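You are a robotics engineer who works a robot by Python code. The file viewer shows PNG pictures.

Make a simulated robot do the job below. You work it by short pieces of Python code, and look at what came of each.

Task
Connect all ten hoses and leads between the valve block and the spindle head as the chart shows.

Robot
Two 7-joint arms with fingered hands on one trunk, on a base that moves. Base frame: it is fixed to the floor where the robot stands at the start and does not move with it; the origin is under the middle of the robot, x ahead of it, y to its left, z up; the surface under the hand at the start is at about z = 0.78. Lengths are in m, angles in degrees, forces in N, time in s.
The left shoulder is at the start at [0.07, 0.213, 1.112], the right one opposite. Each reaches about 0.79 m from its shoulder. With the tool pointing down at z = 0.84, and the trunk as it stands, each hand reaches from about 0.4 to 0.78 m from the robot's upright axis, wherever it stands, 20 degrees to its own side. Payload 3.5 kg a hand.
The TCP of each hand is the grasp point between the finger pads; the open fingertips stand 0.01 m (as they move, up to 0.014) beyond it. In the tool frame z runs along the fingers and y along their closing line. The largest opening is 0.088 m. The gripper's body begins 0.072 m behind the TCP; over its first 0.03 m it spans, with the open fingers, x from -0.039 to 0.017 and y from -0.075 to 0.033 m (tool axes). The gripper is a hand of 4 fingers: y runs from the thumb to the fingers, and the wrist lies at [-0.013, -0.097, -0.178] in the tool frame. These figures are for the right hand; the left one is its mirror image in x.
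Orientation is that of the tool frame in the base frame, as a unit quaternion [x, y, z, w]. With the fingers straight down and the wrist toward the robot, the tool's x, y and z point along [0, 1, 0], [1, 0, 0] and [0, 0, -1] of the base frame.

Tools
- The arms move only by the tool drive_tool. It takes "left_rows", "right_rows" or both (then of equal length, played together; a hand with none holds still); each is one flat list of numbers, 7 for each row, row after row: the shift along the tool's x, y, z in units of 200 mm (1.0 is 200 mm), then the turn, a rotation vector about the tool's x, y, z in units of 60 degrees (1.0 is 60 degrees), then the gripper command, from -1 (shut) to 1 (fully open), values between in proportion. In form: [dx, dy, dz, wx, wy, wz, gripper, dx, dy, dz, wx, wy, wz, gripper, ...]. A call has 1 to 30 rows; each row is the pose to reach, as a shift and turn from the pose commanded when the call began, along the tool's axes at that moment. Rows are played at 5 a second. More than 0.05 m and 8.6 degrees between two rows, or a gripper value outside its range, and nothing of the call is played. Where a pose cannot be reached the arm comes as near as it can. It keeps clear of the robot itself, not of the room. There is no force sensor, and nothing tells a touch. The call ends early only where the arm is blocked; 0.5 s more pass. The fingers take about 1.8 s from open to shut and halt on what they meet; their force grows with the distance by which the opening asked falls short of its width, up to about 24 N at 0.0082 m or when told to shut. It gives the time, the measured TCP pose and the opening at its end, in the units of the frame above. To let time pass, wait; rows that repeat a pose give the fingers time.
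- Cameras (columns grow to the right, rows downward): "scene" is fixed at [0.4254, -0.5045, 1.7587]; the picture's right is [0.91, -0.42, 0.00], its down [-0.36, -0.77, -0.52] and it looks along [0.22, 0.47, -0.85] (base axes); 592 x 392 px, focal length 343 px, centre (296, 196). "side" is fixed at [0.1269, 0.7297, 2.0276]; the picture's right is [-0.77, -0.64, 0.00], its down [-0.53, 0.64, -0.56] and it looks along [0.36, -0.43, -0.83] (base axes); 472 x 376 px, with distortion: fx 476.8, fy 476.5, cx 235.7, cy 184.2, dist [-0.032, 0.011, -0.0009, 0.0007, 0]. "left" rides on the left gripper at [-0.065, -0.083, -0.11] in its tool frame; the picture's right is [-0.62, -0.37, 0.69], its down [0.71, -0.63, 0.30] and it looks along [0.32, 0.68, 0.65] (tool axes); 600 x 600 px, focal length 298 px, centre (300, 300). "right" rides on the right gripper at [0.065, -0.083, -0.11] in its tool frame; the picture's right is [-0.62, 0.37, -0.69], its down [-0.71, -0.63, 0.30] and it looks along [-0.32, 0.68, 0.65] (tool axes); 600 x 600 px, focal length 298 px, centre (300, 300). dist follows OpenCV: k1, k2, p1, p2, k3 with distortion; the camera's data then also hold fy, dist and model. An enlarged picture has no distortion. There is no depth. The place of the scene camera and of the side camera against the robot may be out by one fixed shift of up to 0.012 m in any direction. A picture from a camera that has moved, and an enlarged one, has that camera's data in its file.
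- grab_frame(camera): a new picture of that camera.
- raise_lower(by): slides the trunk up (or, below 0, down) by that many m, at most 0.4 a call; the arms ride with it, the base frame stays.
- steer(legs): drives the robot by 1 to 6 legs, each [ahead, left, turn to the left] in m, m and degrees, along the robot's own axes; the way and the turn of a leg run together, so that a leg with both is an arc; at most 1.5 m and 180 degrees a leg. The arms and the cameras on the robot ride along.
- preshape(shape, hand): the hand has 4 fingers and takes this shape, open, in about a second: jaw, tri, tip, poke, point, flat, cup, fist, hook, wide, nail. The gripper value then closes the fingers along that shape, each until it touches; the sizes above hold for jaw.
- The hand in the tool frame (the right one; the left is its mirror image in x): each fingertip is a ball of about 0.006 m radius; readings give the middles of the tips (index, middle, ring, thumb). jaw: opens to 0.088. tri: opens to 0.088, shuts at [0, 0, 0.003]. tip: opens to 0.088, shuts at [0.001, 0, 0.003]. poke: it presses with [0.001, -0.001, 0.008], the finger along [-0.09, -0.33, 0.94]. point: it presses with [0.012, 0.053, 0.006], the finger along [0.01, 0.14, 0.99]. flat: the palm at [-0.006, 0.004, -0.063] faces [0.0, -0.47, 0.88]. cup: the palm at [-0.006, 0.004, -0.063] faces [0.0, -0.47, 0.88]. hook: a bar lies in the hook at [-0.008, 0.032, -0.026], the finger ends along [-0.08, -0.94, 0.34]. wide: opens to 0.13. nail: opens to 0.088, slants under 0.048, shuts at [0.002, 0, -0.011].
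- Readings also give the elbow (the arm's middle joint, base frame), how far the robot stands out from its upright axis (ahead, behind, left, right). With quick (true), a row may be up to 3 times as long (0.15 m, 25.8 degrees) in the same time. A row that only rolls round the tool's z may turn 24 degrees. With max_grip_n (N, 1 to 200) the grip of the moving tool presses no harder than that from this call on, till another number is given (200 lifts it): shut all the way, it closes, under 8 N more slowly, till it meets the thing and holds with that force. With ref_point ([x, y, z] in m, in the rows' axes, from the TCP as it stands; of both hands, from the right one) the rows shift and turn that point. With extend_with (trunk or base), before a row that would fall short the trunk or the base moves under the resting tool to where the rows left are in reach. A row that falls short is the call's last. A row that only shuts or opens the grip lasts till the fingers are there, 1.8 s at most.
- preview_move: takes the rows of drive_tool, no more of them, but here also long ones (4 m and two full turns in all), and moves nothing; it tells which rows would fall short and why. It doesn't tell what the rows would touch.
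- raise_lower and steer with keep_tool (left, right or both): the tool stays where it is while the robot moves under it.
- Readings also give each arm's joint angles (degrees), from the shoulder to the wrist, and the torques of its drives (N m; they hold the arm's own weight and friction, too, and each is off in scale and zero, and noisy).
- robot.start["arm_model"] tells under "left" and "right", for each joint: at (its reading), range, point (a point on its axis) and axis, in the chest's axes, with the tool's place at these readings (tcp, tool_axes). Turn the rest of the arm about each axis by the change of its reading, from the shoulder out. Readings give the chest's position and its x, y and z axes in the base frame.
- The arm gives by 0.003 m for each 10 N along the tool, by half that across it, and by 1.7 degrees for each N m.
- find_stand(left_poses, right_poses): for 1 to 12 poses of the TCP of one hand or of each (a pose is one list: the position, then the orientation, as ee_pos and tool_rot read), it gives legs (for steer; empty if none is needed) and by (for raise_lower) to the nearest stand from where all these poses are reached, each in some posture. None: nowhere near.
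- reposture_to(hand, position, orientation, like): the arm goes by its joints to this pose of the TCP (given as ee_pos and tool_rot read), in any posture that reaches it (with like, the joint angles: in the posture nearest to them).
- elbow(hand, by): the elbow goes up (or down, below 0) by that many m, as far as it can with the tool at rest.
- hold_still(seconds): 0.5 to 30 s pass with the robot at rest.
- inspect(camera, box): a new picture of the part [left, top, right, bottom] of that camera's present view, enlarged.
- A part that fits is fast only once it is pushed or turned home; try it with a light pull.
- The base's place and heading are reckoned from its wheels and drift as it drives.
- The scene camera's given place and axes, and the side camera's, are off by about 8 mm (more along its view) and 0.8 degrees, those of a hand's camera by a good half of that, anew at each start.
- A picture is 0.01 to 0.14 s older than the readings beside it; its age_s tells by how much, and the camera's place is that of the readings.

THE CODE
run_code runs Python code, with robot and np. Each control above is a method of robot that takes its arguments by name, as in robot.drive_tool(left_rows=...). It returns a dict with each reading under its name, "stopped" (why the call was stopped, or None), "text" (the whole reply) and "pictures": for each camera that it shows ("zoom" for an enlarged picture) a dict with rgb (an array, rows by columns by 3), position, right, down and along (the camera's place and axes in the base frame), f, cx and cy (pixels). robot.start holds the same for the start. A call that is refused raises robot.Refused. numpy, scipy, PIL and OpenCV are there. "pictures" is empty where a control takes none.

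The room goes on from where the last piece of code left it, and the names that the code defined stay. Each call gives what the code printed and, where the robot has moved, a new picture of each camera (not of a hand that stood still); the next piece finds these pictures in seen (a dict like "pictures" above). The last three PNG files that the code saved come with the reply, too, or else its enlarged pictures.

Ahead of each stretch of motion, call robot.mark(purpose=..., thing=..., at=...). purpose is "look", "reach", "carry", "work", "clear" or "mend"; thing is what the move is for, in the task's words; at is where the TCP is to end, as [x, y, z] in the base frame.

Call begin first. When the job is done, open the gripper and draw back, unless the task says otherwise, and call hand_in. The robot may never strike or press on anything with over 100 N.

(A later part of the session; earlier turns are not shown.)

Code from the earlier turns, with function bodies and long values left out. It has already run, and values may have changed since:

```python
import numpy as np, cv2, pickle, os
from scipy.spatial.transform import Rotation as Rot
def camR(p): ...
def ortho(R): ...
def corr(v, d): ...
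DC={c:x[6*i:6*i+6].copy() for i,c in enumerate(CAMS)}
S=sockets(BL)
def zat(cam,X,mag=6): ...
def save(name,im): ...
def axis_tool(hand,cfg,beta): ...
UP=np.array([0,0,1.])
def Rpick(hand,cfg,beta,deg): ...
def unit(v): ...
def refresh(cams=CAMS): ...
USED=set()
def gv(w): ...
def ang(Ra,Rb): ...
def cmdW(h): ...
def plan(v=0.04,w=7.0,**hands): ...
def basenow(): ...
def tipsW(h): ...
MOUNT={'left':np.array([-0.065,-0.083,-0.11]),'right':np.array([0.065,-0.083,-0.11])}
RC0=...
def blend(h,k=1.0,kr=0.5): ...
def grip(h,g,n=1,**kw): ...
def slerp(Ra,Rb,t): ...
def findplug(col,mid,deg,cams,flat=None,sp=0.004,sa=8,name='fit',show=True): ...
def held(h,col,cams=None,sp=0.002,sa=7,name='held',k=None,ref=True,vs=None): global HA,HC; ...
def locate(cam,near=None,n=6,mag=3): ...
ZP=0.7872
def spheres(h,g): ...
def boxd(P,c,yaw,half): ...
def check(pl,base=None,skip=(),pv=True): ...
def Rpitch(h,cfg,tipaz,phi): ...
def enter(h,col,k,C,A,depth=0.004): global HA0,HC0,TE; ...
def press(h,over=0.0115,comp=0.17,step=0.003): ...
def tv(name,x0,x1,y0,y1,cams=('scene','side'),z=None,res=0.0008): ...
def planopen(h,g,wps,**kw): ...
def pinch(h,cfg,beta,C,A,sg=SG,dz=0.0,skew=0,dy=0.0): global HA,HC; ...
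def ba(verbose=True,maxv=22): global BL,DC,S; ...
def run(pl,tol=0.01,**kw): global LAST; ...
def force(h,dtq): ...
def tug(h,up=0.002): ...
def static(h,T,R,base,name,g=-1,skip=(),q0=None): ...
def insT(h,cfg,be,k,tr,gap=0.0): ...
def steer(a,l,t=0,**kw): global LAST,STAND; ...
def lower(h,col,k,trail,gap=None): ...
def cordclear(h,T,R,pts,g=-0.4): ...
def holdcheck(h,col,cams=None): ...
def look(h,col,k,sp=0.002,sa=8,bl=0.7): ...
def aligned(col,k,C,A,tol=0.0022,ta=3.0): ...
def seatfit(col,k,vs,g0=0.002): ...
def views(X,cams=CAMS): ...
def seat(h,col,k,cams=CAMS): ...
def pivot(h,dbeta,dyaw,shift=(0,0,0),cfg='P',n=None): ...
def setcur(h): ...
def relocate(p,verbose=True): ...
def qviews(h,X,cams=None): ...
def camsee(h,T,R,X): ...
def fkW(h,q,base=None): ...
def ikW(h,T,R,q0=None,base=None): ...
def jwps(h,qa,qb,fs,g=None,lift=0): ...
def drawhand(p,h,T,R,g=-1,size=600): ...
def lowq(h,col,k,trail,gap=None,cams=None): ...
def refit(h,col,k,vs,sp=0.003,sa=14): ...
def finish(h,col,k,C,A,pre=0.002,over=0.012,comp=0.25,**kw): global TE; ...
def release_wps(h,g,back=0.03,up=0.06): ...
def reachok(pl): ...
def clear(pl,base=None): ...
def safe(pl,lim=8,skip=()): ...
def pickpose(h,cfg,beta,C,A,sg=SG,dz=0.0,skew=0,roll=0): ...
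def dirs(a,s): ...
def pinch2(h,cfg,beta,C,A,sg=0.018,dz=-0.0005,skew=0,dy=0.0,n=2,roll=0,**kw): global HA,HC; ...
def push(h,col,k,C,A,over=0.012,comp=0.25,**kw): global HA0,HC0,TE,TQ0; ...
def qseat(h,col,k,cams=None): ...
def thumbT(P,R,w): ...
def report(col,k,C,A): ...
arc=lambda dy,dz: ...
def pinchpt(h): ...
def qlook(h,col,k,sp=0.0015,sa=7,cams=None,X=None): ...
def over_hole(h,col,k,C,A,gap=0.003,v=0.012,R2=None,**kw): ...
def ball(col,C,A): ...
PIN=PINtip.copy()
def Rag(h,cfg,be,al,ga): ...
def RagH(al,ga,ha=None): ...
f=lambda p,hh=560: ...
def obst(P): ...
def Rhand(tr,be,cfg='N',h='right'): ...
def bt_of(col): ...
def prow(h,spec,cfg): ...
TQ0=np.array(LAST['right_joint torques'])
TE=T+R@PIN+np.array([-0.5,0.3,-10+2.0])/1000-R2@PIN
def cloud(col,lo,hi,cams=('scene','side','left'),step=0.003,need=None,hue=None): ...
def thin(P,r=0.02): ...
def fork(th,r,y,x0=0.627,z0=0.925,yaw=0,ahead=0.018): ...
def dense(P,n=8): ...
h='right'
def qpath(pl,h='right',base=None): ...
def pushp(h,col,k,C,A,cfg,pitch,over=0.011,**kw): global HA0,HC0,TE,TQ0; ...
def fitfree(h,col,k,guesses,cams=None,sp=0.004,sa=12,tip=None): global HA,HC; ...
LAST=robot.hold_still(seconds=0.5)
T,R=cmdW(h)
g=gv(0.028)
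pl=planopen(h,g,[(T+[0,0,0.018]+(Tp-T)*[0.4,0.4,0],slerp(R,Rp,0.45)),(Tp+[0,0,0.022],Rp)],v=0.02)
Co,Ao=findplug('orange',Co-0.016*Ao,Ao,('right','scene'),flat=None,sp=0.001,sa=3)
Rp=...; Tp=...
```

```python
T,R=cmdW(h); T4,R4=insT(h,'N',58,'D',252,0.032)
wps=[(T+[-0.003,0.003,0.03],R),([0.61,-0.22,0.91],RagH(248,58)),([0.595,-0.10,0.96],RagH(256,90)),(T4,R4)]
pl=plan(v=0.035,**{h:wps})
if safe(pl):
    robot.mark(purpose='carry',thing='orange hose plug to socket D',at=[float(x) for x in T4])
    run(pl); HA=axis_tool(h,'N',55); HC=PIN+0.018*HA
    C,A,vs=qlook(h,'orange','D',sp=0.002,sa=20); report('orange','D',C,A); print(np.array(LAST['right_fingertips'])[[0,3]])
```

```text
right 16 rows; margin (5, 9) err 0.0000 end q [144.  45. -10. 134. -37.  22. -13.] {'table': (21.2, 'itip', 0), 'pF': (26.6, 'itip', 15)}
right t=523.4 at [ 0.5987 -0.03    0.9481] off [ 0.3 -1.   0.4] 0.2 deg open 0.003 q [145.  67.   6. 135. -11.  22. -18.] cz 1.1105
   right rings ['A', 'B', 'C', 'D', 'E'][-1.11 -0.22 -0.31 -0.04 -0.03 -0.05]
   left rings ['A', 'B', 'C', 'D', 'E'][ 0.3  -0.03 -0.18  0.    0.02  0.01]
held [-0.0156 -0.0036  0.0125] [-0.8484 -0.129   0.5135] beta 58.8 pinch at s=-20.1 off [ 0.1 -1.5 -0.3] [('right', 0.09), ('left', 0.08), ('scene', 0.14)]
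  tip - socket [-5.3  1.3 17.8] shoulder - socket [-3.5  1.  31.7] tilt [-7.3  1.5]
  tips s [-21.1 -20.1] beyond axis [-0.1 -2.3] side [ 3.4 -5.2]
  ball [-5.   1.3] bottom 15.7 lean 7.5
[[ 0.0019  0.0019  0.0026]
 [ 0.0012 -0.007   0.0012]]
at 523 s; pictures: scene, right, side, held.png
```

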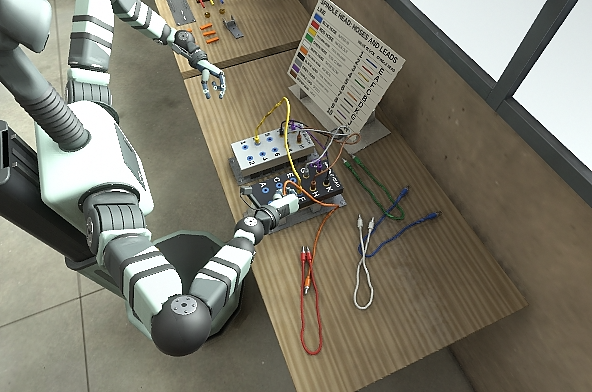

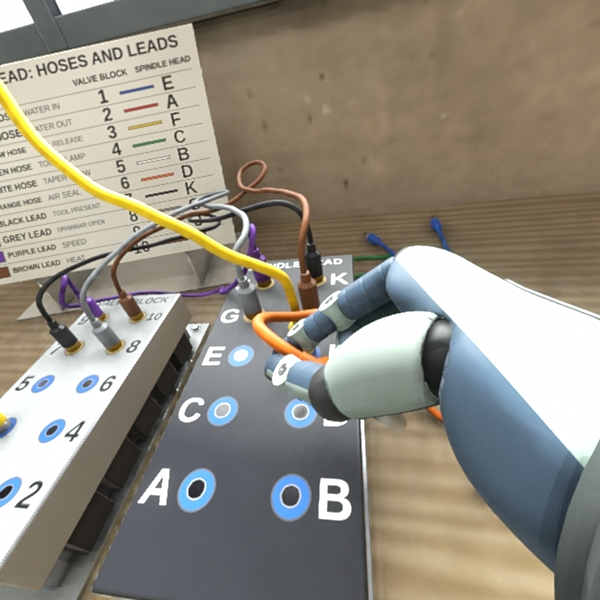

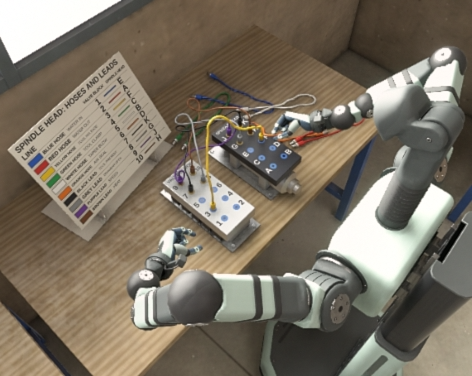

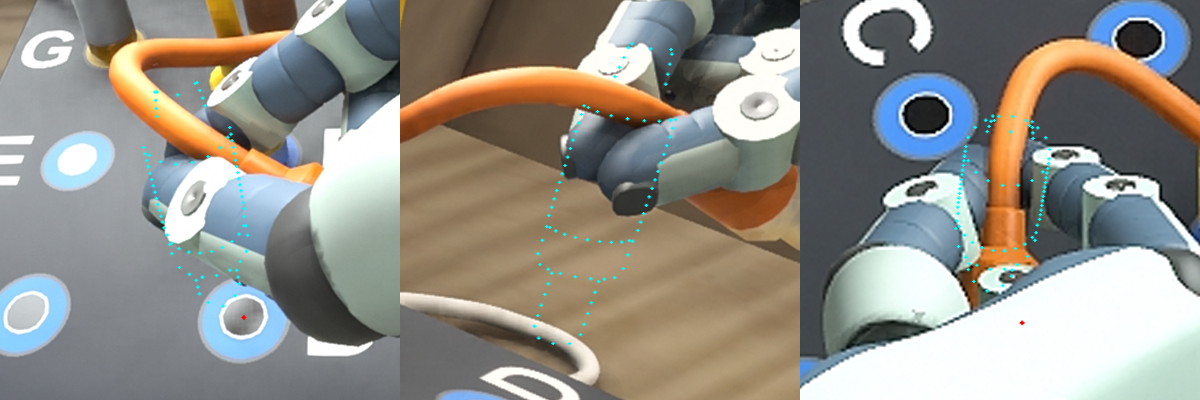

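```python
T,R=cmdW(h); Rd=Rpick(h,'N',75,238); Td=np.array([0.645,-0.27,0.799])
wps=[([0.61,-0.13,0.935],slerp(R,Rd,0.3)),([0.638,-0.235,0.865],slerp(R,Rd,0.8)),(Td,Rd)]
pl=plan(v=0.035,**{h:wps})
if safe(pl):
    robot.mark(purpose='mend',thing='lay the orange plug on the table to grip anew',at=[float(x) for x in Td])
    pl[h][-1]=(Td,Rd,gv(0.028))
    run(pl); refresh()
    X=Td+[0,0,0.01]; save('z',np.hstack([f(zat('right',X,2),460),f(zat('scene',X,6),460)]))
```

```text
right 12 rows; margin (8, 2) err 0.0000 end q [121.  19.  -0.  98.  30.  13.   5.] {'table': (10.2, 'itip', 11), 'pF': (27.6, 'itip', 0)}
right t=526.2 at [ 0.6448 -0.2677  0.8001] off [-0.2  2.3  1.1] 0.4 deg open 0.0234 q [122.  23.   4.  99.  34.  16.   3.] cz 1.1094
at 526 s; pictures: scene, right, side, z.png
```

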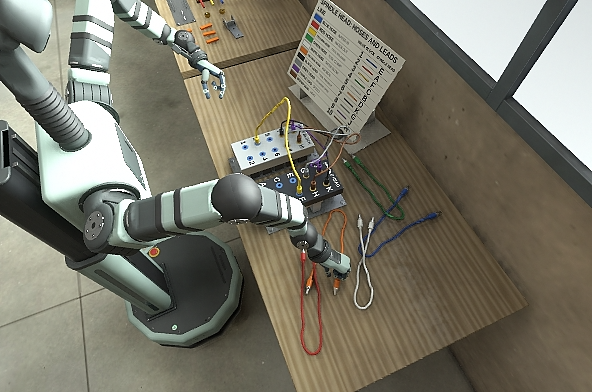

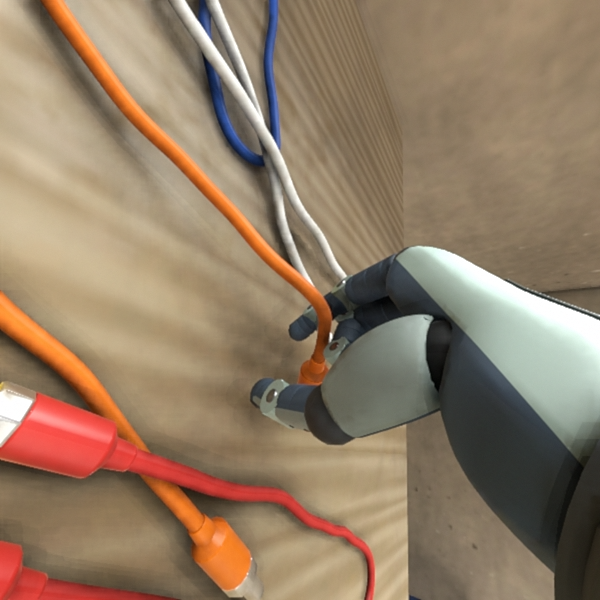

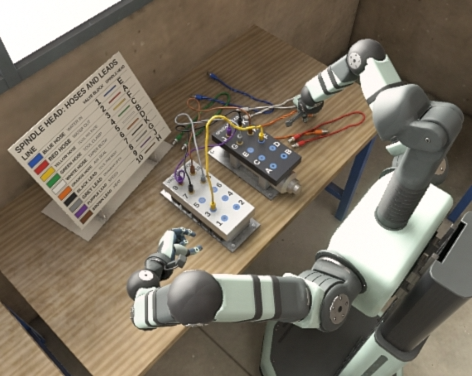

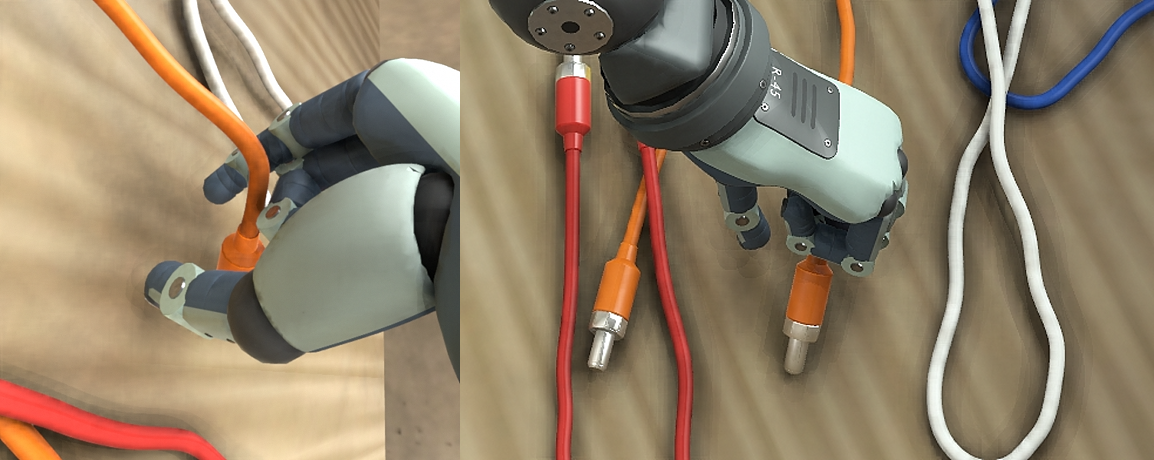

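```python
Co,Ao=findplug('orange',[0.628,-0.29,0.797],dirs(-127,-22),('scene','right'),flat=None,sp=0.004,sa=10)
Tp,Rp=pickpose(h,'N',58,Co,Ao,0.018,0.0); T,R=cmdW(h); print(Tp,T)
pl=plan(v=0.02,**{h:[((T+Tp)/2+[0,0,0.016],slerp(R,Rp,0.5)),(Tp+[0,0,0.016],Rp)]})
if safe(pl,lim=5):
    robot.mark(purpose='reach',thing='orange hose plug',at=[float(x) for x in Tp])
    run(pl); refresh(); print(blend(h))
    Co,Ao=findplug('orange',Co-0.016*Ao,Ao,('right','scene'),flat=None,sp=0.003,sa=8,name='fit2')
    Co,Ao=findplug('orange',Co-0.016*Ao,Ao,('right','scene'),flat=None,sp=0.001,sa=3,name='fit2')
```

```text
fit shoulder [ 0.6253 -0.3025  0.7903] dir -130.4 slope -32.6 [('scene', 0.34), ('right', 0.17)]
[ 0.6351 -0.2909  0.803 ] [ 0.645 -0.27   0.799]
right 4 rows; margin (39, 3) err 0.0000 end q [131.  37.   1. 103.  26.  17.   2.] {'table': (17.1, 'itip', 0)}
right t=527.8 at [ 0.6352 -0.2908  0.8204] off [0.1 0.1 1.4] 0.2 deg open 0.0297 q [131.  36.   0. 104.  26.  17.   3.] cz 1.1093
[ 0.6607  1.5388 -0.6942]
fit2 shoulder [ 0.6249 -0.3031  0.7905] dir -131.4 slope -31.5 [('right', 0.4), ('scene', 0.13)]
fit2 shoulder [ 0.625  -0.303   0.7906] dir -130.9 slope -31.7 [('right', 0.4), ('scene', 0.13)]
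at 528 s; pictures: scene, right, side, fit.png, fit2.png
```

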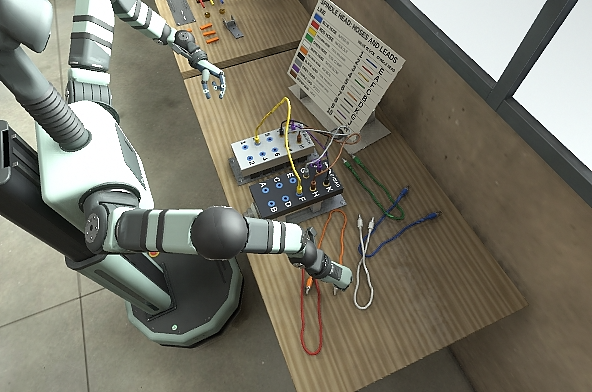

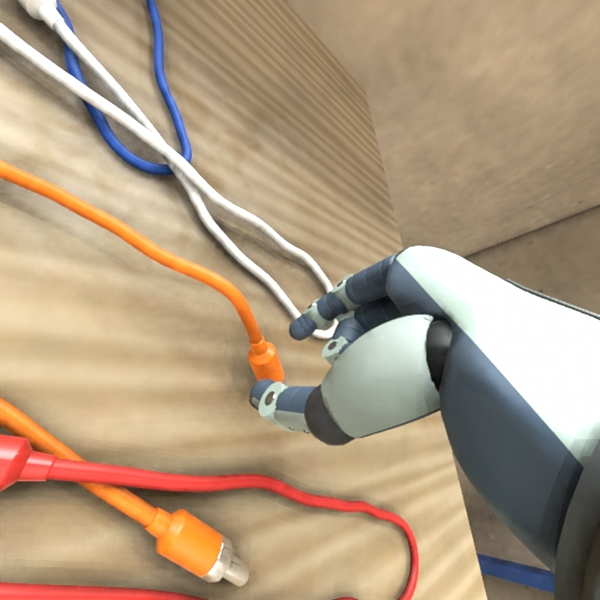

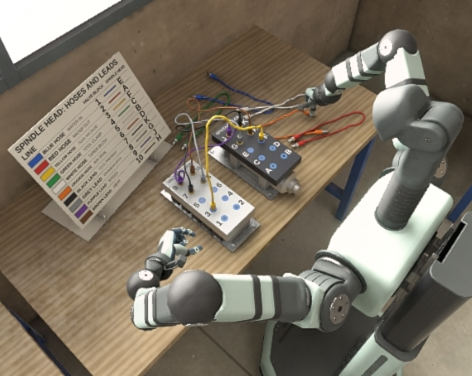

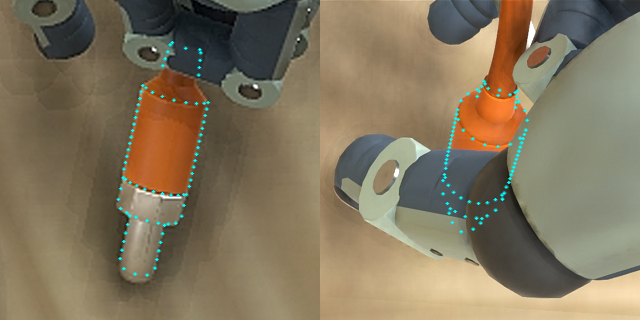

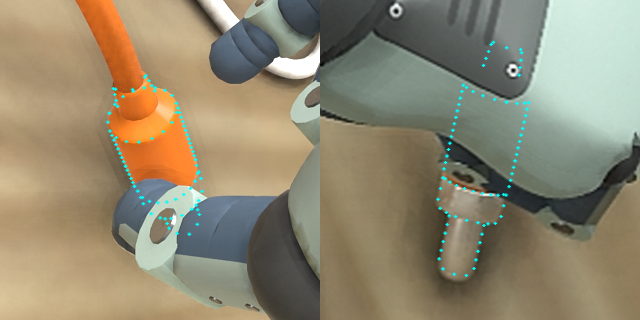

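```python
pinch2('right','N',58,Co,Ao,sg=0.018,dz=0.0005,max_grip_n=17)
C,A,vs=qlook('right','orange',None,cams=('right','scene'))
```

```text
right t=528.7 at [ 0.6347 -0.2937  0.803 ] off [-0.2 -2.1 -0.5] 0.2 deg open 0.0297 q [128.  36.   1. 102.  26.  18.   4.] cz 1.1094
right t=530.6 at [ 0.6347 -0.2937  0.8029] off [-0.2 -2.1 -0.6] 0.2 deg open 0.0096 q [128.  36.   1. 102.  26.  18.   4.] cz 1.1093
[ 0.0005  0.0106  0.0027 -0.0011 -0.0097  0.0018]
   right rings []
held [-0.0142 -0.0012  0.0123] [-0.8272 -0.0589  0.5588] beta 56.0 pinch at s=-17.2 off [-0.3  0.7 -0.4] [('right', 0.27), ('scene', 0.11)]
  tips s [-16.5 -14.4] beyond axis [ 0.3 -2.2] side [12.2 -8. ]
at 531 s; pictures: scene, right, side, held.png
```

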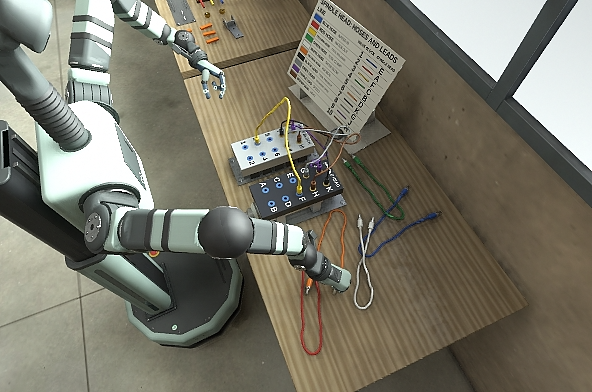

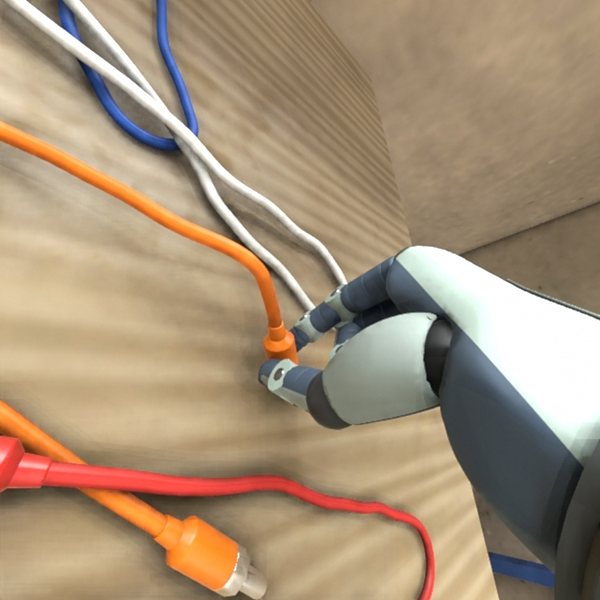

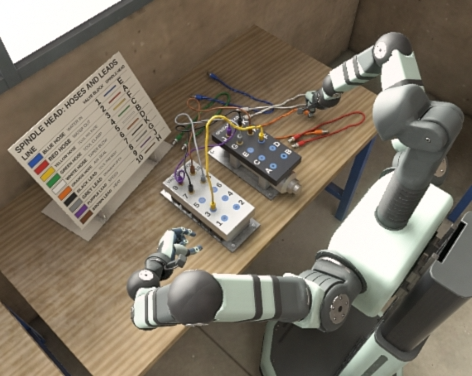

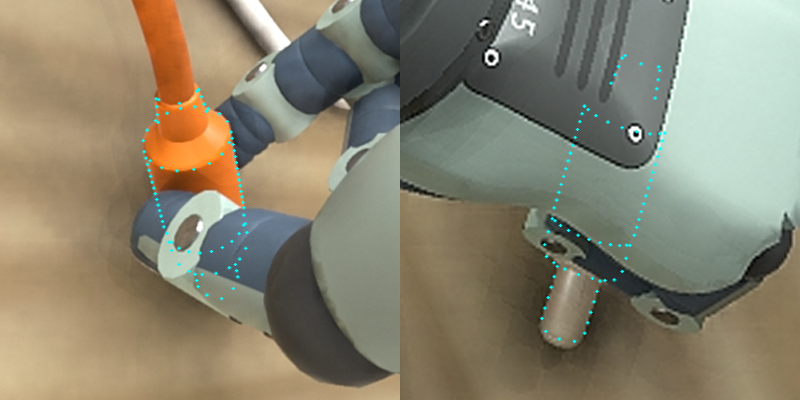

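```python
def intool(h,C,A,vs):
    """plug axis in the tool frame as the hand's own camera sees it, slid along the view ray till it lies midway between the tips"""
    p=[p for p,w in vs if p['cam']==h][0]; pc,Rc=corr(dict(pos=MOUNT[h],R=ortho(RC0[h])),DC[h]); Rw=ortho(camR(p)); M=Rc@Rw.T
    c=pc+M@(C-p['position']); a=M@A; ft=np.array(LAST[h+'_fingertips'])[[0,3]]; m=ft.mean(0); yy=unit(ft[0]-ft[1])
    q=c+((m-c)@a)*a; ray=unit(q-pc); nrm=unit(yy-(yy@a)*a); t=((m-q)@nrm)/(ray@nrm); c2=c+t*ray
    u=unit(np.cross(a,nrm)); u*=np.sign(u[2]); e=ft-c2
    print('  in tool: slid %.1f'%(t*1000),'s',np.round(e@a*1000,1),'beyond %.1f'%((m-c2)@u*1000),'beta %.0f side tilt %.0f'%(np.degrees(np.arctan2(abs(a[0]),a[2])),np.degrees(np.arcsin(a[1]))),'tips',np.round(ft*1000,1).tolist())
intool(h,C,A,vs)
```

```text
in tool: slid 1.7 s [-18.5 -16.4] beyond -2.1 beta 56 side tilt -3 tips [[0.5, 10.6, 2.7], [-1.1, -9.7, 1.8]]
at 531 s; pictures: none, as the robot has not moved
```

```python
T,R=cmdW(h); u=unit(R[:,2]-(R[:,2]@A)*A); g=gv(0.019)
robot.mark(purpose='mend',thing='deepen the pinch on the orange plug',at=[float(x) for x in T+0.002*u])
run({h:[(T,R,g),(T+0.002*u,R,g),(T+0.002*u,R,g)]}); grip(h,-1,2,max_grip_n=17)
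C,A,vs=qlook('right','orange',None,cams=('right','scene')); intool(h,C,A,vs)
```

```text
right t=532.7 at [ 0.6357 -0.2924  0.8017] off [ 0.  -1.6 -0.1] 0.2 deg open 0.0211 q [127.  35.   1. 102.  26.  18.   4.] cz 1.1094
right t=534.2 at [ 0.6356 -0.2924  0.8017] off [-0.1 -1.6 -0.1] 0.2 deg open 0.0106 q [127.  36.   1. 102.  26.  18.   4.] cz 1.1094
   right rings []
held [-0.0151  0.0008  0.0133] [-0.8351  0.0031  0.5501] beta 56.6 pinch at s=-19.9 off [-0.3 -0.7 -0.4] [('right', 0.26), ('scene', 0.12)]
  tips s [-18.7 -18.8] beyond axis [-0.5 -1.6] side [ 10.8 -10.3]
  in tool: slid -1.8 s [-17.7 -17.8] beyond 1.4 beta 57 side tilt 0 tips [[1.5, 10.5, 2.5], [0.9, -10.6, 1.5]]
at 534 s; pictures: scene, side, held.png
```

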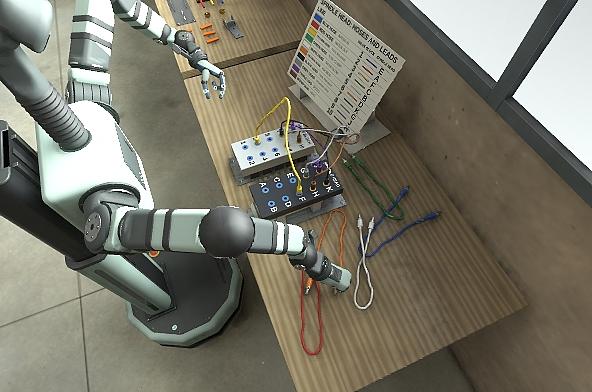

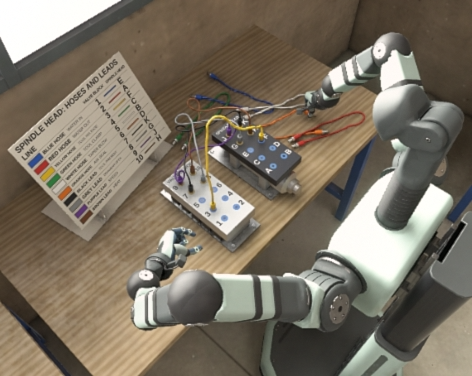

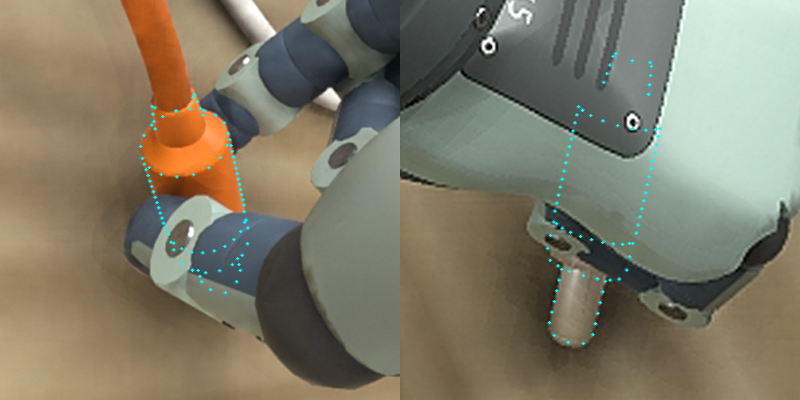

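```python
T,R=cmdW(h); T4,R4=insT(h,'N',62,'D',252,0.030)
wps=[(T+[-0.003,0.003,0.03],R),([0.615,-0.22,0.91],RagH(246,55)),([0.597,-0.10,0.958],RagH(255,80)),(T4,R4)]
pl=plan(v=0.035,**{h:wps})
if safe(pl):
    robot.mark(purpose='carry',thing='orange hose plug to socket D',at=[float(x) for x in T4])
    run(pl); HA=axis_tool(h,'N',66); HC=PIN+0.018*HA
    C,A,vs=qlook(h,'orange','D',sp=0.002,sa=16); report('orange','D',C,A); intool(h,C,A,vs)
```

```text
right 12 rows; margin (10, 6) err 0.0000 end q [139.  43. -12. 132. -47.  21. -15.] {'table': (25.2, 'itip', 0), 'pF': (26.1, 'itip', 11)}
right t=537.1 at [ 0.5975 -0.029   0.9445] off [-0.9  0.1 -1. ] 0.1 deg open 0.0099 q [142.  58.  -4. 134. -31.  20. -19.] cz 1.1102
   right rings ['A', 'B', 'C', 'E'][-0.31 -0.76  0.68  0.05 -0.    0.01]
   left rings ['A', 'B', 'C', 'D', 'E'][ 0.14  0.45  0.28 -0.11 -0.   -0.03]
held [-0.014  -0.0015  0.0113] [-0.8479 -0.0739  0.525 ] beta 58.2 pinch at s=-18.2 off [0.3 0.3 0.5] [('right', 0.15), ('left', 0.4), ('scene', 0.16)]
  tip - socket [-1.8  2.4 17.8] shoulder - socket [-1.1  1.2 31.7] tilt [-2.9  4.9]
  tips s [-17.6 -16.6] beyond axis [ 0.8 -0.2] side [  9.8 -10.8]
  ball [-1.7  2.2] bottom 15.7 lean 5.7
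  in tool: slid 1.6 s [-18.1 -17. ] beyond 0.8 beta 58 side tilt -4 tips [[1.5, 10.5, 2.5], [1.9, -10.1, 2.1]]
at 539 s; pictures: scene, right, side, held.png
```

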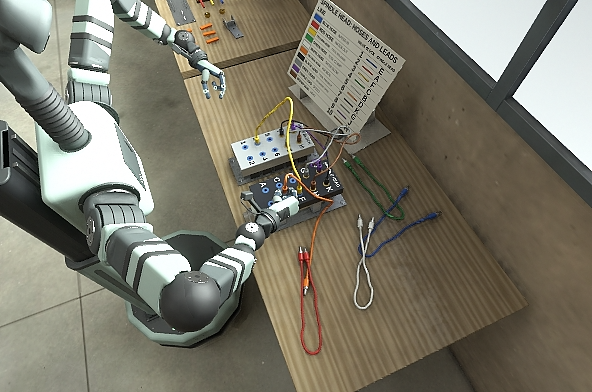

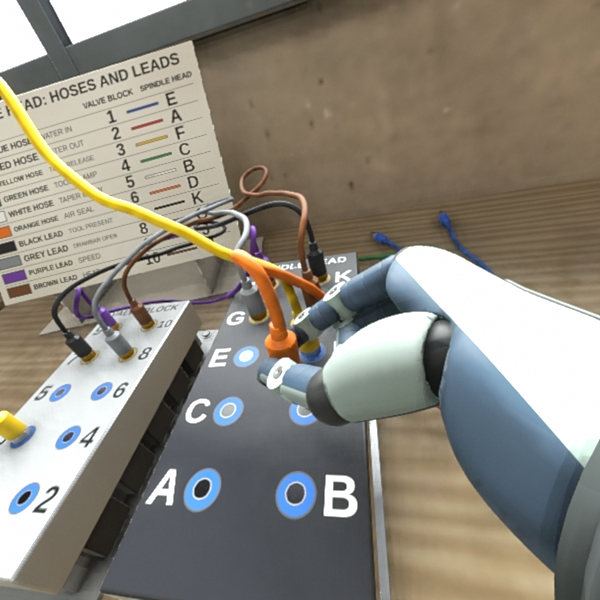

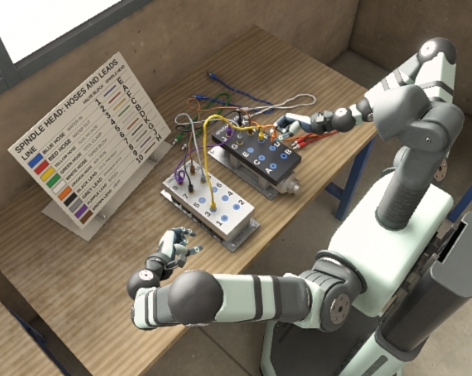

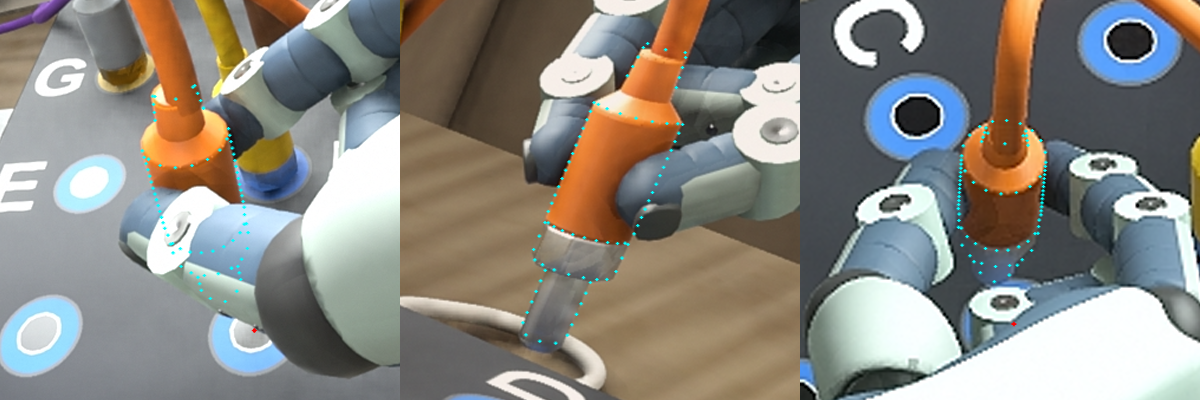

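```python
def upright(h,A,cfg,lean=2.0):
    """hand orientation that stands the held plug upright, its top `lean` degrees toward the thumb"""
    T,R=cmdW(h); y=unit(np.r_[R[:2,1],0]); want=unit(-UP+np.tan(np.radians(lean))*y); ax=np.cross(A,want)
    return Rot.from_rotvec(unit(ax)*np.arccos(np.clip(A@want,-1,1))).as_matrix()@R
over_hole(h,'orange','D',C,A,gap=0.003,R2=upright(h,A,'N',2))
C,A,vs=qlook(h,'orange','D',sp=0.001,sa=5); report('orange','D',C,A)
def enter(h,col,k,C,A,cfg,depth=6):
    global TQ0
    b=(ball(col,C,A)-S[k])*1000; z0=b[2]-4; TQ0=np.array(LAST[h+'_joint torques']); tot=z0+depth; n=int(np.ceil(tot/2.2))
    sp=[(-b[0],-b[1],-tot*i/n*(0.5 if i==1 else 1),0) for i in range(1,n+1)]
    robot.mark(purpose='work',thing='start %s hose plug in %s'%(col,k),at=[float(x) for x in cmdW(h)[0]-[0,0,tot/1000]])
    ok=run(prow(h,sp,cfg),tol=0.02); print('force',np.round(force(h,np.array(LAST[h+'_joint torques'])-TQ0),1)); return ok
b=(ball('orange',C,A)-S['D'])*1000
if np.hypot(b[0],b[1])<2.0 and b[2]>5.5:
    enter(h,'orange','D',C,A,'N',6); C,A,vs=qlook(h,'orange','D',sp=0.002,sa=6); report('orange','D',C,A); intool(h,C,A,vs)
```

```text
right 3 rows; margin (10, 2) err 0.0000 end q [136.  59.   0. 134. -33.  24. -30.] {'spindle': (28.6, 'rdip', 2), 'pF': (25.7, 'itip', 1)}
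right t=539.5 at [ 0.598  -0.0279  0.9313] off [ 0.4  0.5 -1.8] 0.4 deg open 0.01 q [137.  59.  -2. 134. -34.  25. -30.] cz 1.1102
   right rings ['A', 'B', 'C', 'E'][-0.56 -0.31  0.3  -0.01 -0.01  0.04]
   left rings ['A', 'B', 'C', 'D', 'E'][ 0.08  0.43  0.29 -0.11  0.   -0.04]
held [-0.0133 -0.0023  0.0121] [-0.8097 -0.0948  0.5791] beta 54.4 pinch at s=-18.0 off [0.3 0.8 0.6] [('right', 0.17), ('left', 0.39), ('scene', 0.17)]
  tip - socket [-0.4  2.2  5.3] shoulder - socket [-0.9  1.4 19.2] tilt [1.9 3.4]
  tips s [-16.9 -15.4] beyond axis [2.  0.5] side [11.1 -9.4]
  ball [-0.5  2.1] bottom 3.2 lean 3.9
at 540 s; pictures: scene, right, side, held.png
```

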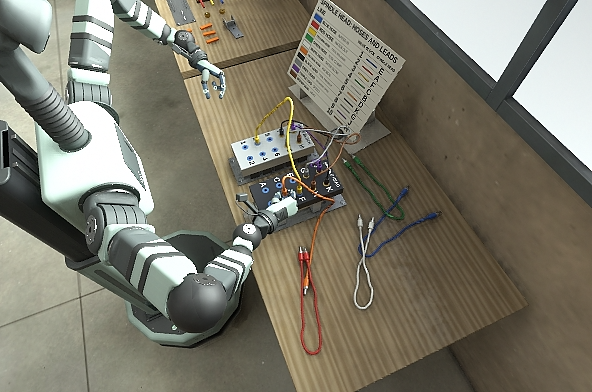

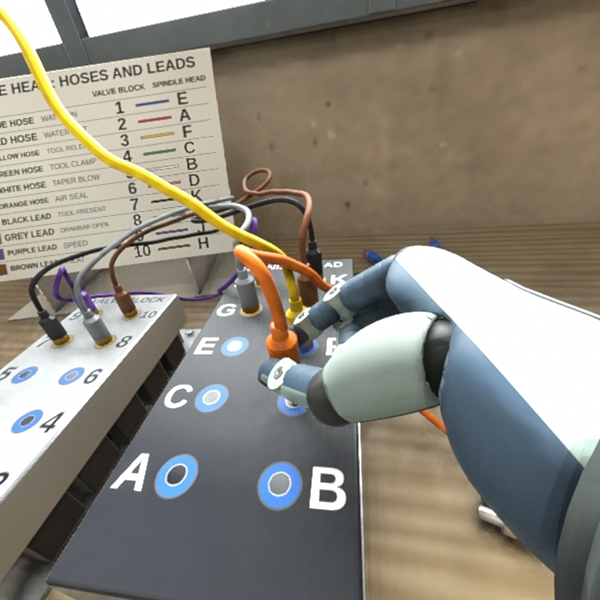

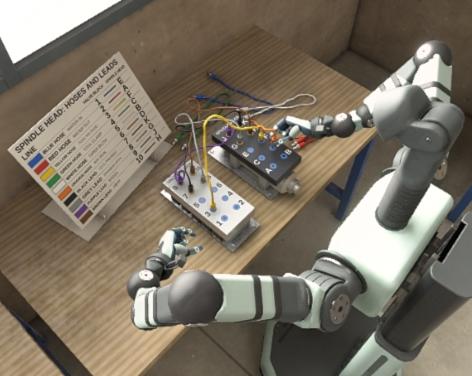

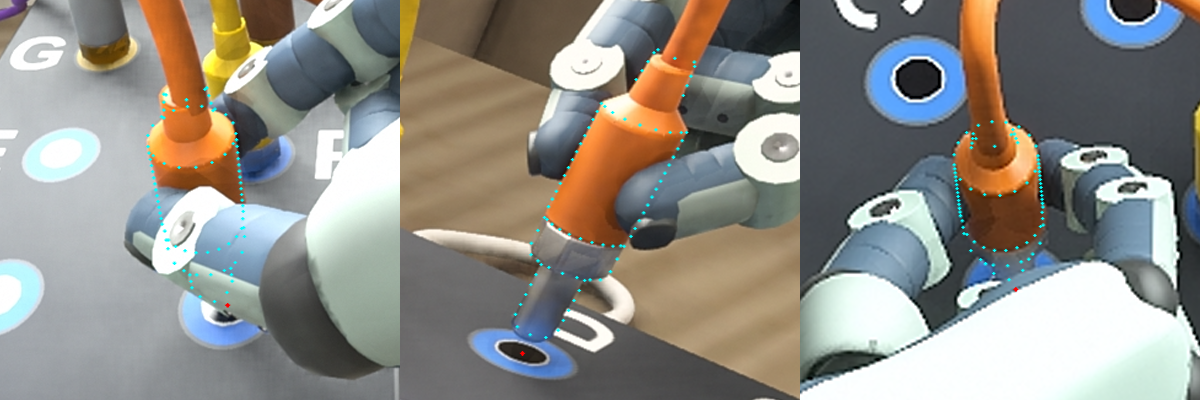

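```python
def nudge(h,col,k,C,A,cfg,z=2.5):
    b=(ball(col,C,A)-S[k])*1000; return run(prow(h,[(-b[0],-b[1],z-(b[2]-4),0)]*2,cfg))
nudge(h,'orange','D',C,A,'N')
C,A,vs=qlook(h,'orange','D',sp=0.001,sa=4); report('orange','D',C,A)
b=(ball('orange',C,A)-S['D'])*1000
if np.hypot(b[0],b[1])<1.3 and b[2]>5.0:
    enter(h,'orange','D',C,A,'N',6); C,A,vs=qlook(h,'orange','D',sp=0.002,sa=6); report('orange','D',C,A); intool(h,C,A,vs)
```

```text
right t=540.3 at [ 0.5982 -0.0288  0.9314] off [ 0.1  1.7 -1.1] 0.4 deg open 0.01 q [137.  59.  -2. 134. -34.  24. -30.] cz 1.1102
   right rings ['A', 'B', 'C', 'E'][ 0.31 -0.62  0.09  0.    0.   -0.03]
   left rings ['A', 'B', 'C', 'D', 'E'][-0.01  0.52  0.28 -0.1   0.01 -0.03]
held [-0.0133 -0.0017  0.0128] [-0.8135 -0.0924  0.5742] beta 54.8 pinch at s=-18.4 off [0.1 0.2 0.1] [('right', 0.17), ('left', 0.39), ('scene', 0.18)]
  tip - socket [0.8 0.3 4.3] shoulder - socket [ 0.3 -0.4 18.2] tilt [1.9 3. ]
  tips s [-17.9 -16.5] beyond axis [2.5 1. ] side [  9.9 -10.6]
  ball [0.8 0.2] bottom 2.2 lean 3.6
right t=541.6 at [ 0.5974 -0.0307  0.9237] off [ 0.1  0.1 -0.6] 0.4 deg open 0.0102 q [134.  59.  -1. 134. -36.  24. -32.] cz 1.1102
force [-1.1 -0.2  2.7]
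   right rings ['A', 'B', 'C', 'E'][-0.06 -0.26  0.8  -0.04  0.03 -0.05]
   left rings ['A', 'B', 'C', 'D', 'E'][-0.09  0.53  0.3  -0.1   0.01 -0.03]
held [-0.0126 -0.0016  0.0111] [-0.8078 -0.0724  0.585 ] beta 54.1 pinch at s=-16.9 off [0.7 0.5 1. ] [('right', 0.16), ('left', 0.41), ('scene', 0.16)]
  tip - socket [ 0.  -0.8 -2.4] shoulder - socket [-0.8 -1.6 11.5] tilt [3.2 3.3]
  tips s [-16.8 -15.7] beyond axis [1.9 0.7] side [10.8 -9.8]
  ball [-0.1 -0.9] bottom -4.5 lean 4.6
  in tool: slid 1.0 s [-17.3 -16.4] beyond 1.1 beta 54 side tilt -4 tips [[1.5, 10.5, 2.5], [1.9, -10.1, 2.1]]
at 542 s; pictures: scene, right, side, held.png
```

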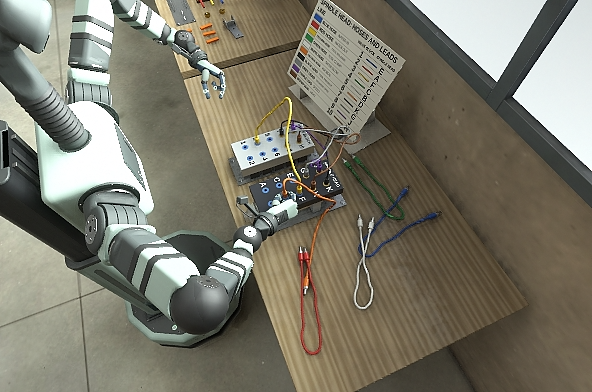

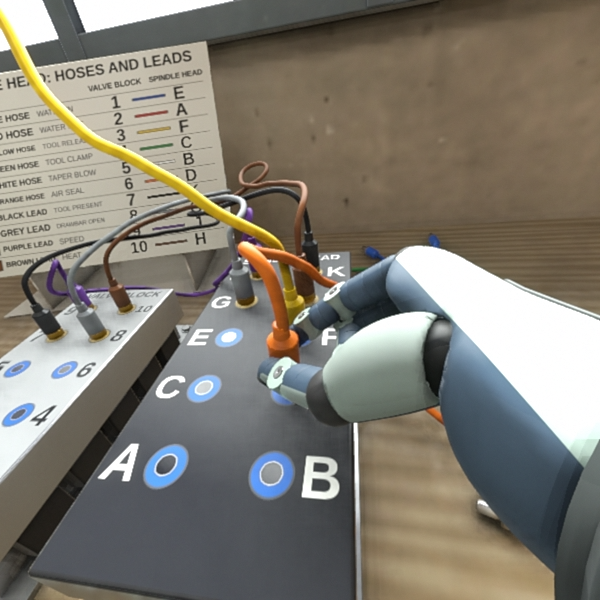

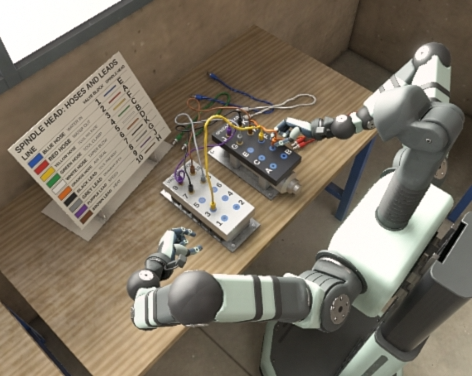

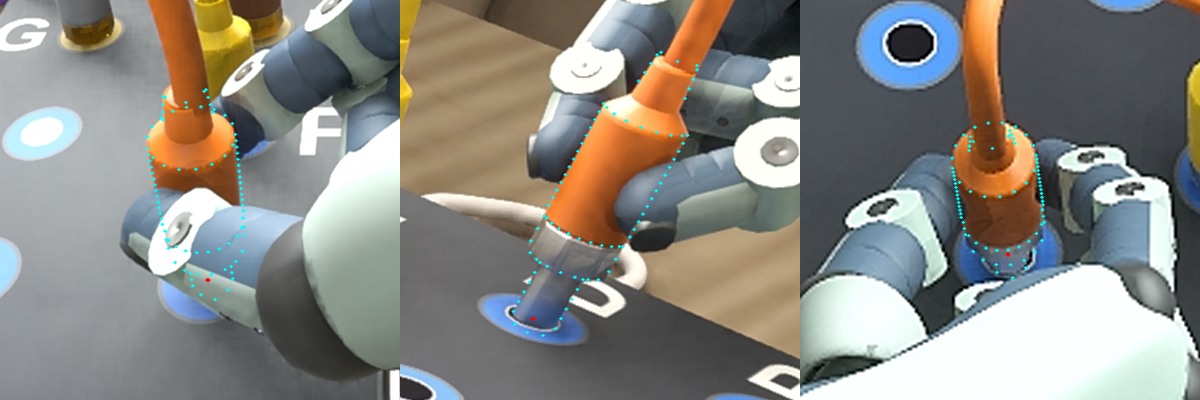

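```python
def deeper(h,col,k,C,A,cfg,dz,pitch=0,tb=0.7,**kw):
    """push dz mm down while bringing the pinch over the hole (tb mm to the thumb side)"""
    T,R=cmdW(h); y=unit(np.r_[R[:2,1],0]); lat=((S[k]-(C-0.017*A))*1000-tb*y)[:2]; n=max(3,int(np.ceil(dz/2.5))+1)
    sp=[(*(lat*min(1,i/2)),-dz*max(0,i-0.6)/(n-0.6),-pitch*i/n) for i in range(1,n+1)]
    ok=run(prow(h,sp,cfg),tol=0.02,**kw); print('force',np.round(force(h,np.array(LAST[h+'_joint torques'])-TQ0),1)); return ok
deeper(h,'orange','D',C,A,'N',9,pitch=2)
C,A,vs=qlook(h,'orange','D',sp=0.002,sa=6); report('orange','D',C,A); intool(h,C,A,vs)
```

```text
right t=543.0 at [ 0.5972 -0.0282  0.9164] off [-1.2 -0.3  1. ] 0.5 deg open 0.0101 q [132.  58.   1. 133. -36.  26. -32.] cz 1.1109
force [2.2 2.3 4.2]
   right rings ['B', 'C', 'E'][-1.21 -0.55  0.1   0.03 -0.06  0.08]
   left rings ['A', 'B', 'C', 'D', 'E'][-0.09  0.59  0.35 -0.1   0.02 -0.03]
held [-0.0099 -0.0016  0.009 ] [-0.8325 -0.0955  0.5457] beta 56.8 pinch at s=-14.1 off [0.5 0.6 0.8] [('right', 0.16), ('left', 0.35), ('scene', 0.19)]
  tip - socket [-0.2  0.4 -8.1] shoulder - socket [-0.4  0.6  5.9] tilt [ 0.6 -0.7]
  tips s [-15.3 -15. ] beyond axis [ 0.8 -0.3] side [  9.8 -10.7]
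  ball [-0.3  0.4] bottom -10.2 lean 0.9
  in tool: slid 1.8 s [-16.8 -16.5] beyond 0.9 beta 57 side tilt -6 tips [[1.5, 10.5, 2.5], [3.0, -9.9, 1.7]]
at 543 s; pictures: scene, right, side, held.png
```

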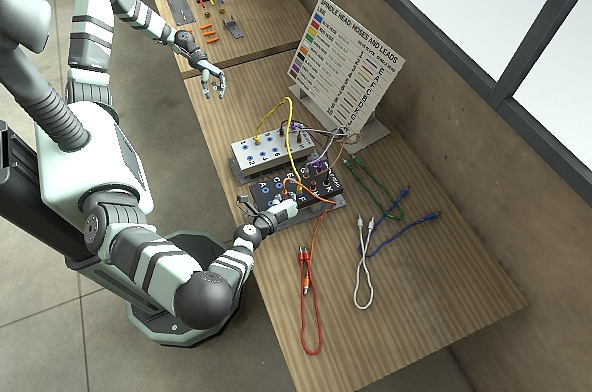

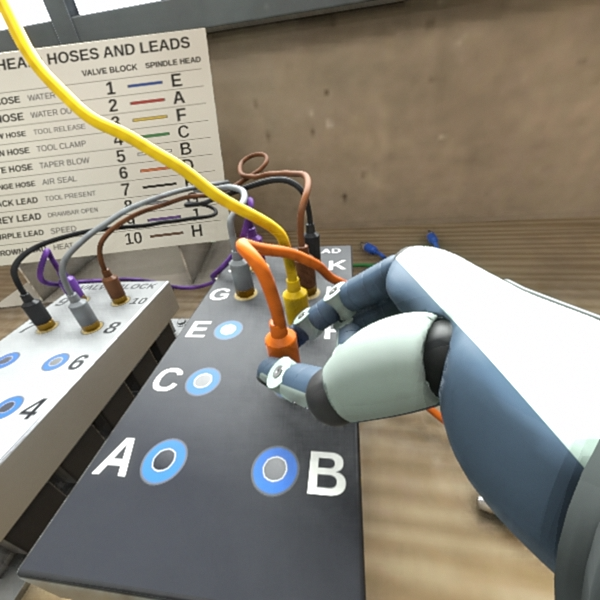

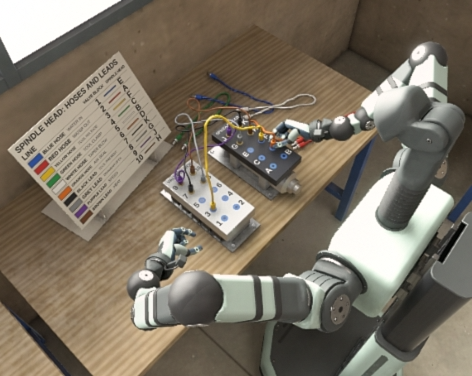

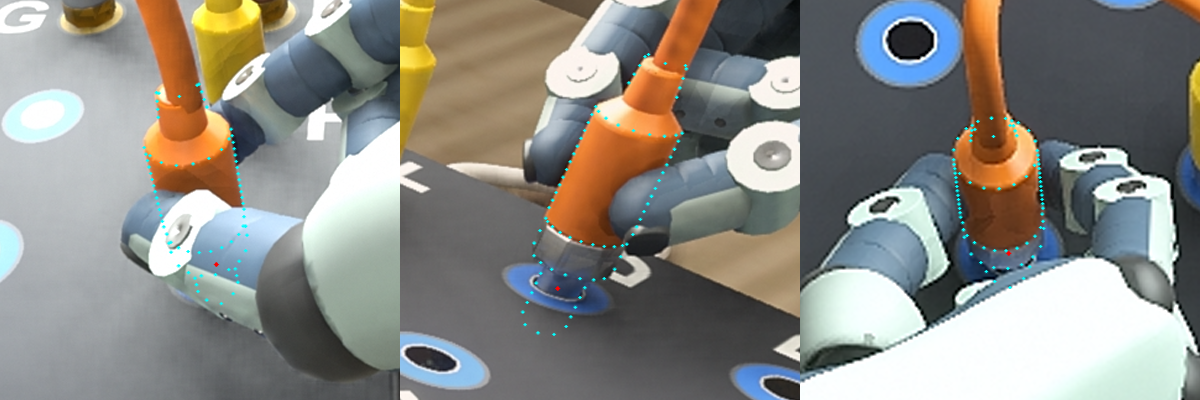

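```python
def home(h,col,k,C,A,cfg,over=9,pitch=4,comp=0.22,**kw):
    global TE
    T,R=cmdW(h); y=unit(np.r_[R[:2,1],0]); gap=(C[2]-S[k][2])*1000-0.5; tot=gap+over; n=int(np.ceil(tot/2.8)); lat=((S[k]-(C-0.017*A))*1000)[:2]*0.7
    sp=[(*(lat*min(1,i/2)-y[:2]*comp*over*min(1,1.3*i/n)),-tot*i/n,-pitch*i/n) for i in range(1,n+1)]
    pl=prow(h,sp,cfg); TE=pl[h][-1][0]+[0,0,(over+3)/1000]+y*comp*over/1000
    robot.mark(purpose='work',thing='press %s hose plug home in %s'%(col,k),at=[float(x) for x in TE])
    ok=run(pl,tol=0.025,**kw); print('force',np.round(force(h,np.array(LAST[h+'_joint torques'])-TQ0),1)); return ok
home(h,'orange','D',C,A,'N',over=8,pitch=4)
C,A,vs=qseat(h,'orange','D'); print(np.array(LAST['right_fingertips'])[[0,3]])
```

```text
right t=544.6 at [ 0.5973 -0.0284  0.9105] off [ 0.2 -0.6  8.4] 1.0 deg open 0.0105 q [132.  56.   1. 134. -34.  30. -32.] cz 1.1101
force [ 1.9 -1.1 13.8]
   right rings ['B', 'C', 'E'][-0.15 -0.74 -0.2   0.06 -0.1   0.02]
   left rings ['A', 'B', 'C', 'D', 'E'][ 0.45  0.52  0.58 -0.08  0.18 -0.04]
seat orange D gap 0.6 xy [-0.1  0.1] top leans [-0.3  1.6] [('right', 0.15), ('left', 0.33), ('scene', 0.17)]
[[ 0.0017  0.0113  0.0025]
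 [ 0.0047 -0.0091  0.0023]]
at 545 s; pictures: scene, right, side, seat.png
```

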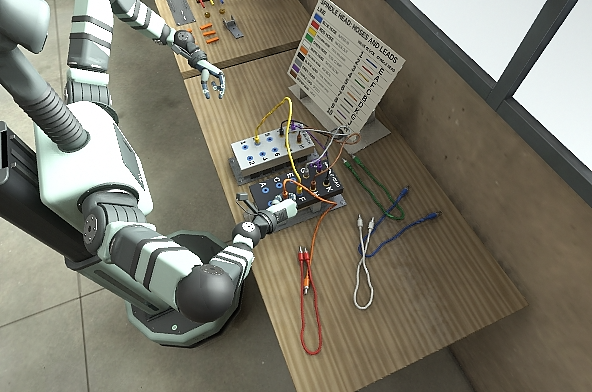

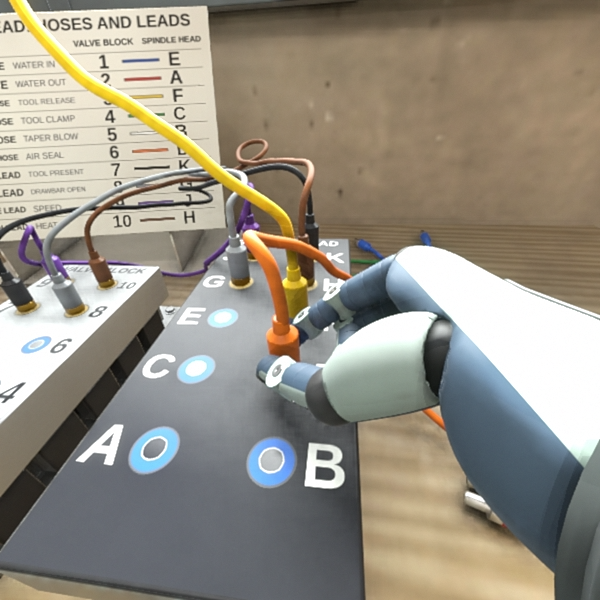

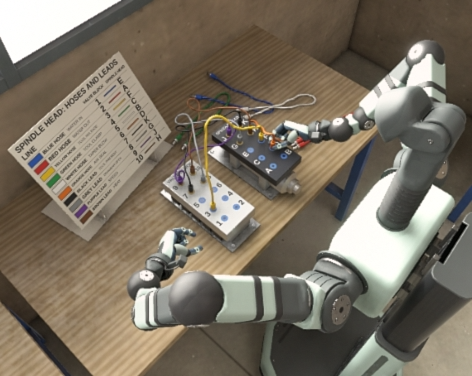

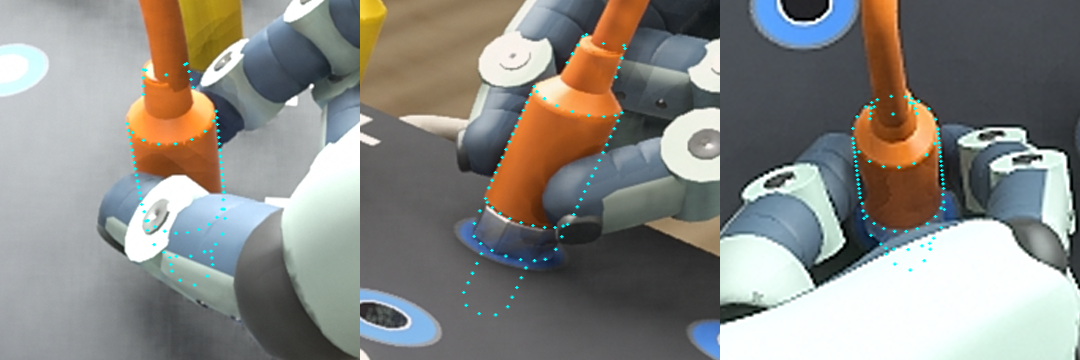

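```python
tug(h,0.002); C,A,vs=qseat(h,'orange','D'); USED.add('D')
refresh(); tv('tv',0.42,0.9,-0.52,0.05,res=0.0009)
save('z',np.hstack([f(zat('scene',[0.57,-0.24,0.79],5),480),f(zat('side',[0.57,-0.24,0.79],5),480)]))
```

```text
right t=545.6 at [ 0.5982 -0.0285  0.9132] off [-0.6 -0.2 -1.9] 0.4 deg open 0.0097 q [135.  55.   0. 134. -32.  29. -30.] cz 1.1099
force on hand [ 2.7  3.1 -3.7]
   right rings ['B', 'C', 'E'][-0.03 -0.56 -0.54  0.08  0.    0.1 ]
   left rings ['A', 'B', 'C', 'E'][ 0.27  0.13  0.31 -0.    0.06 -0.01]
seat orange D gap 0.5 xy [-0.1 -0.1] top leans [-0.3  0.4] [('right', 0.17), ('left', 0.35), ('scene', 0.15)]
at 546 s; pictures: scene, side, seat.png, tv.png, z.png
```

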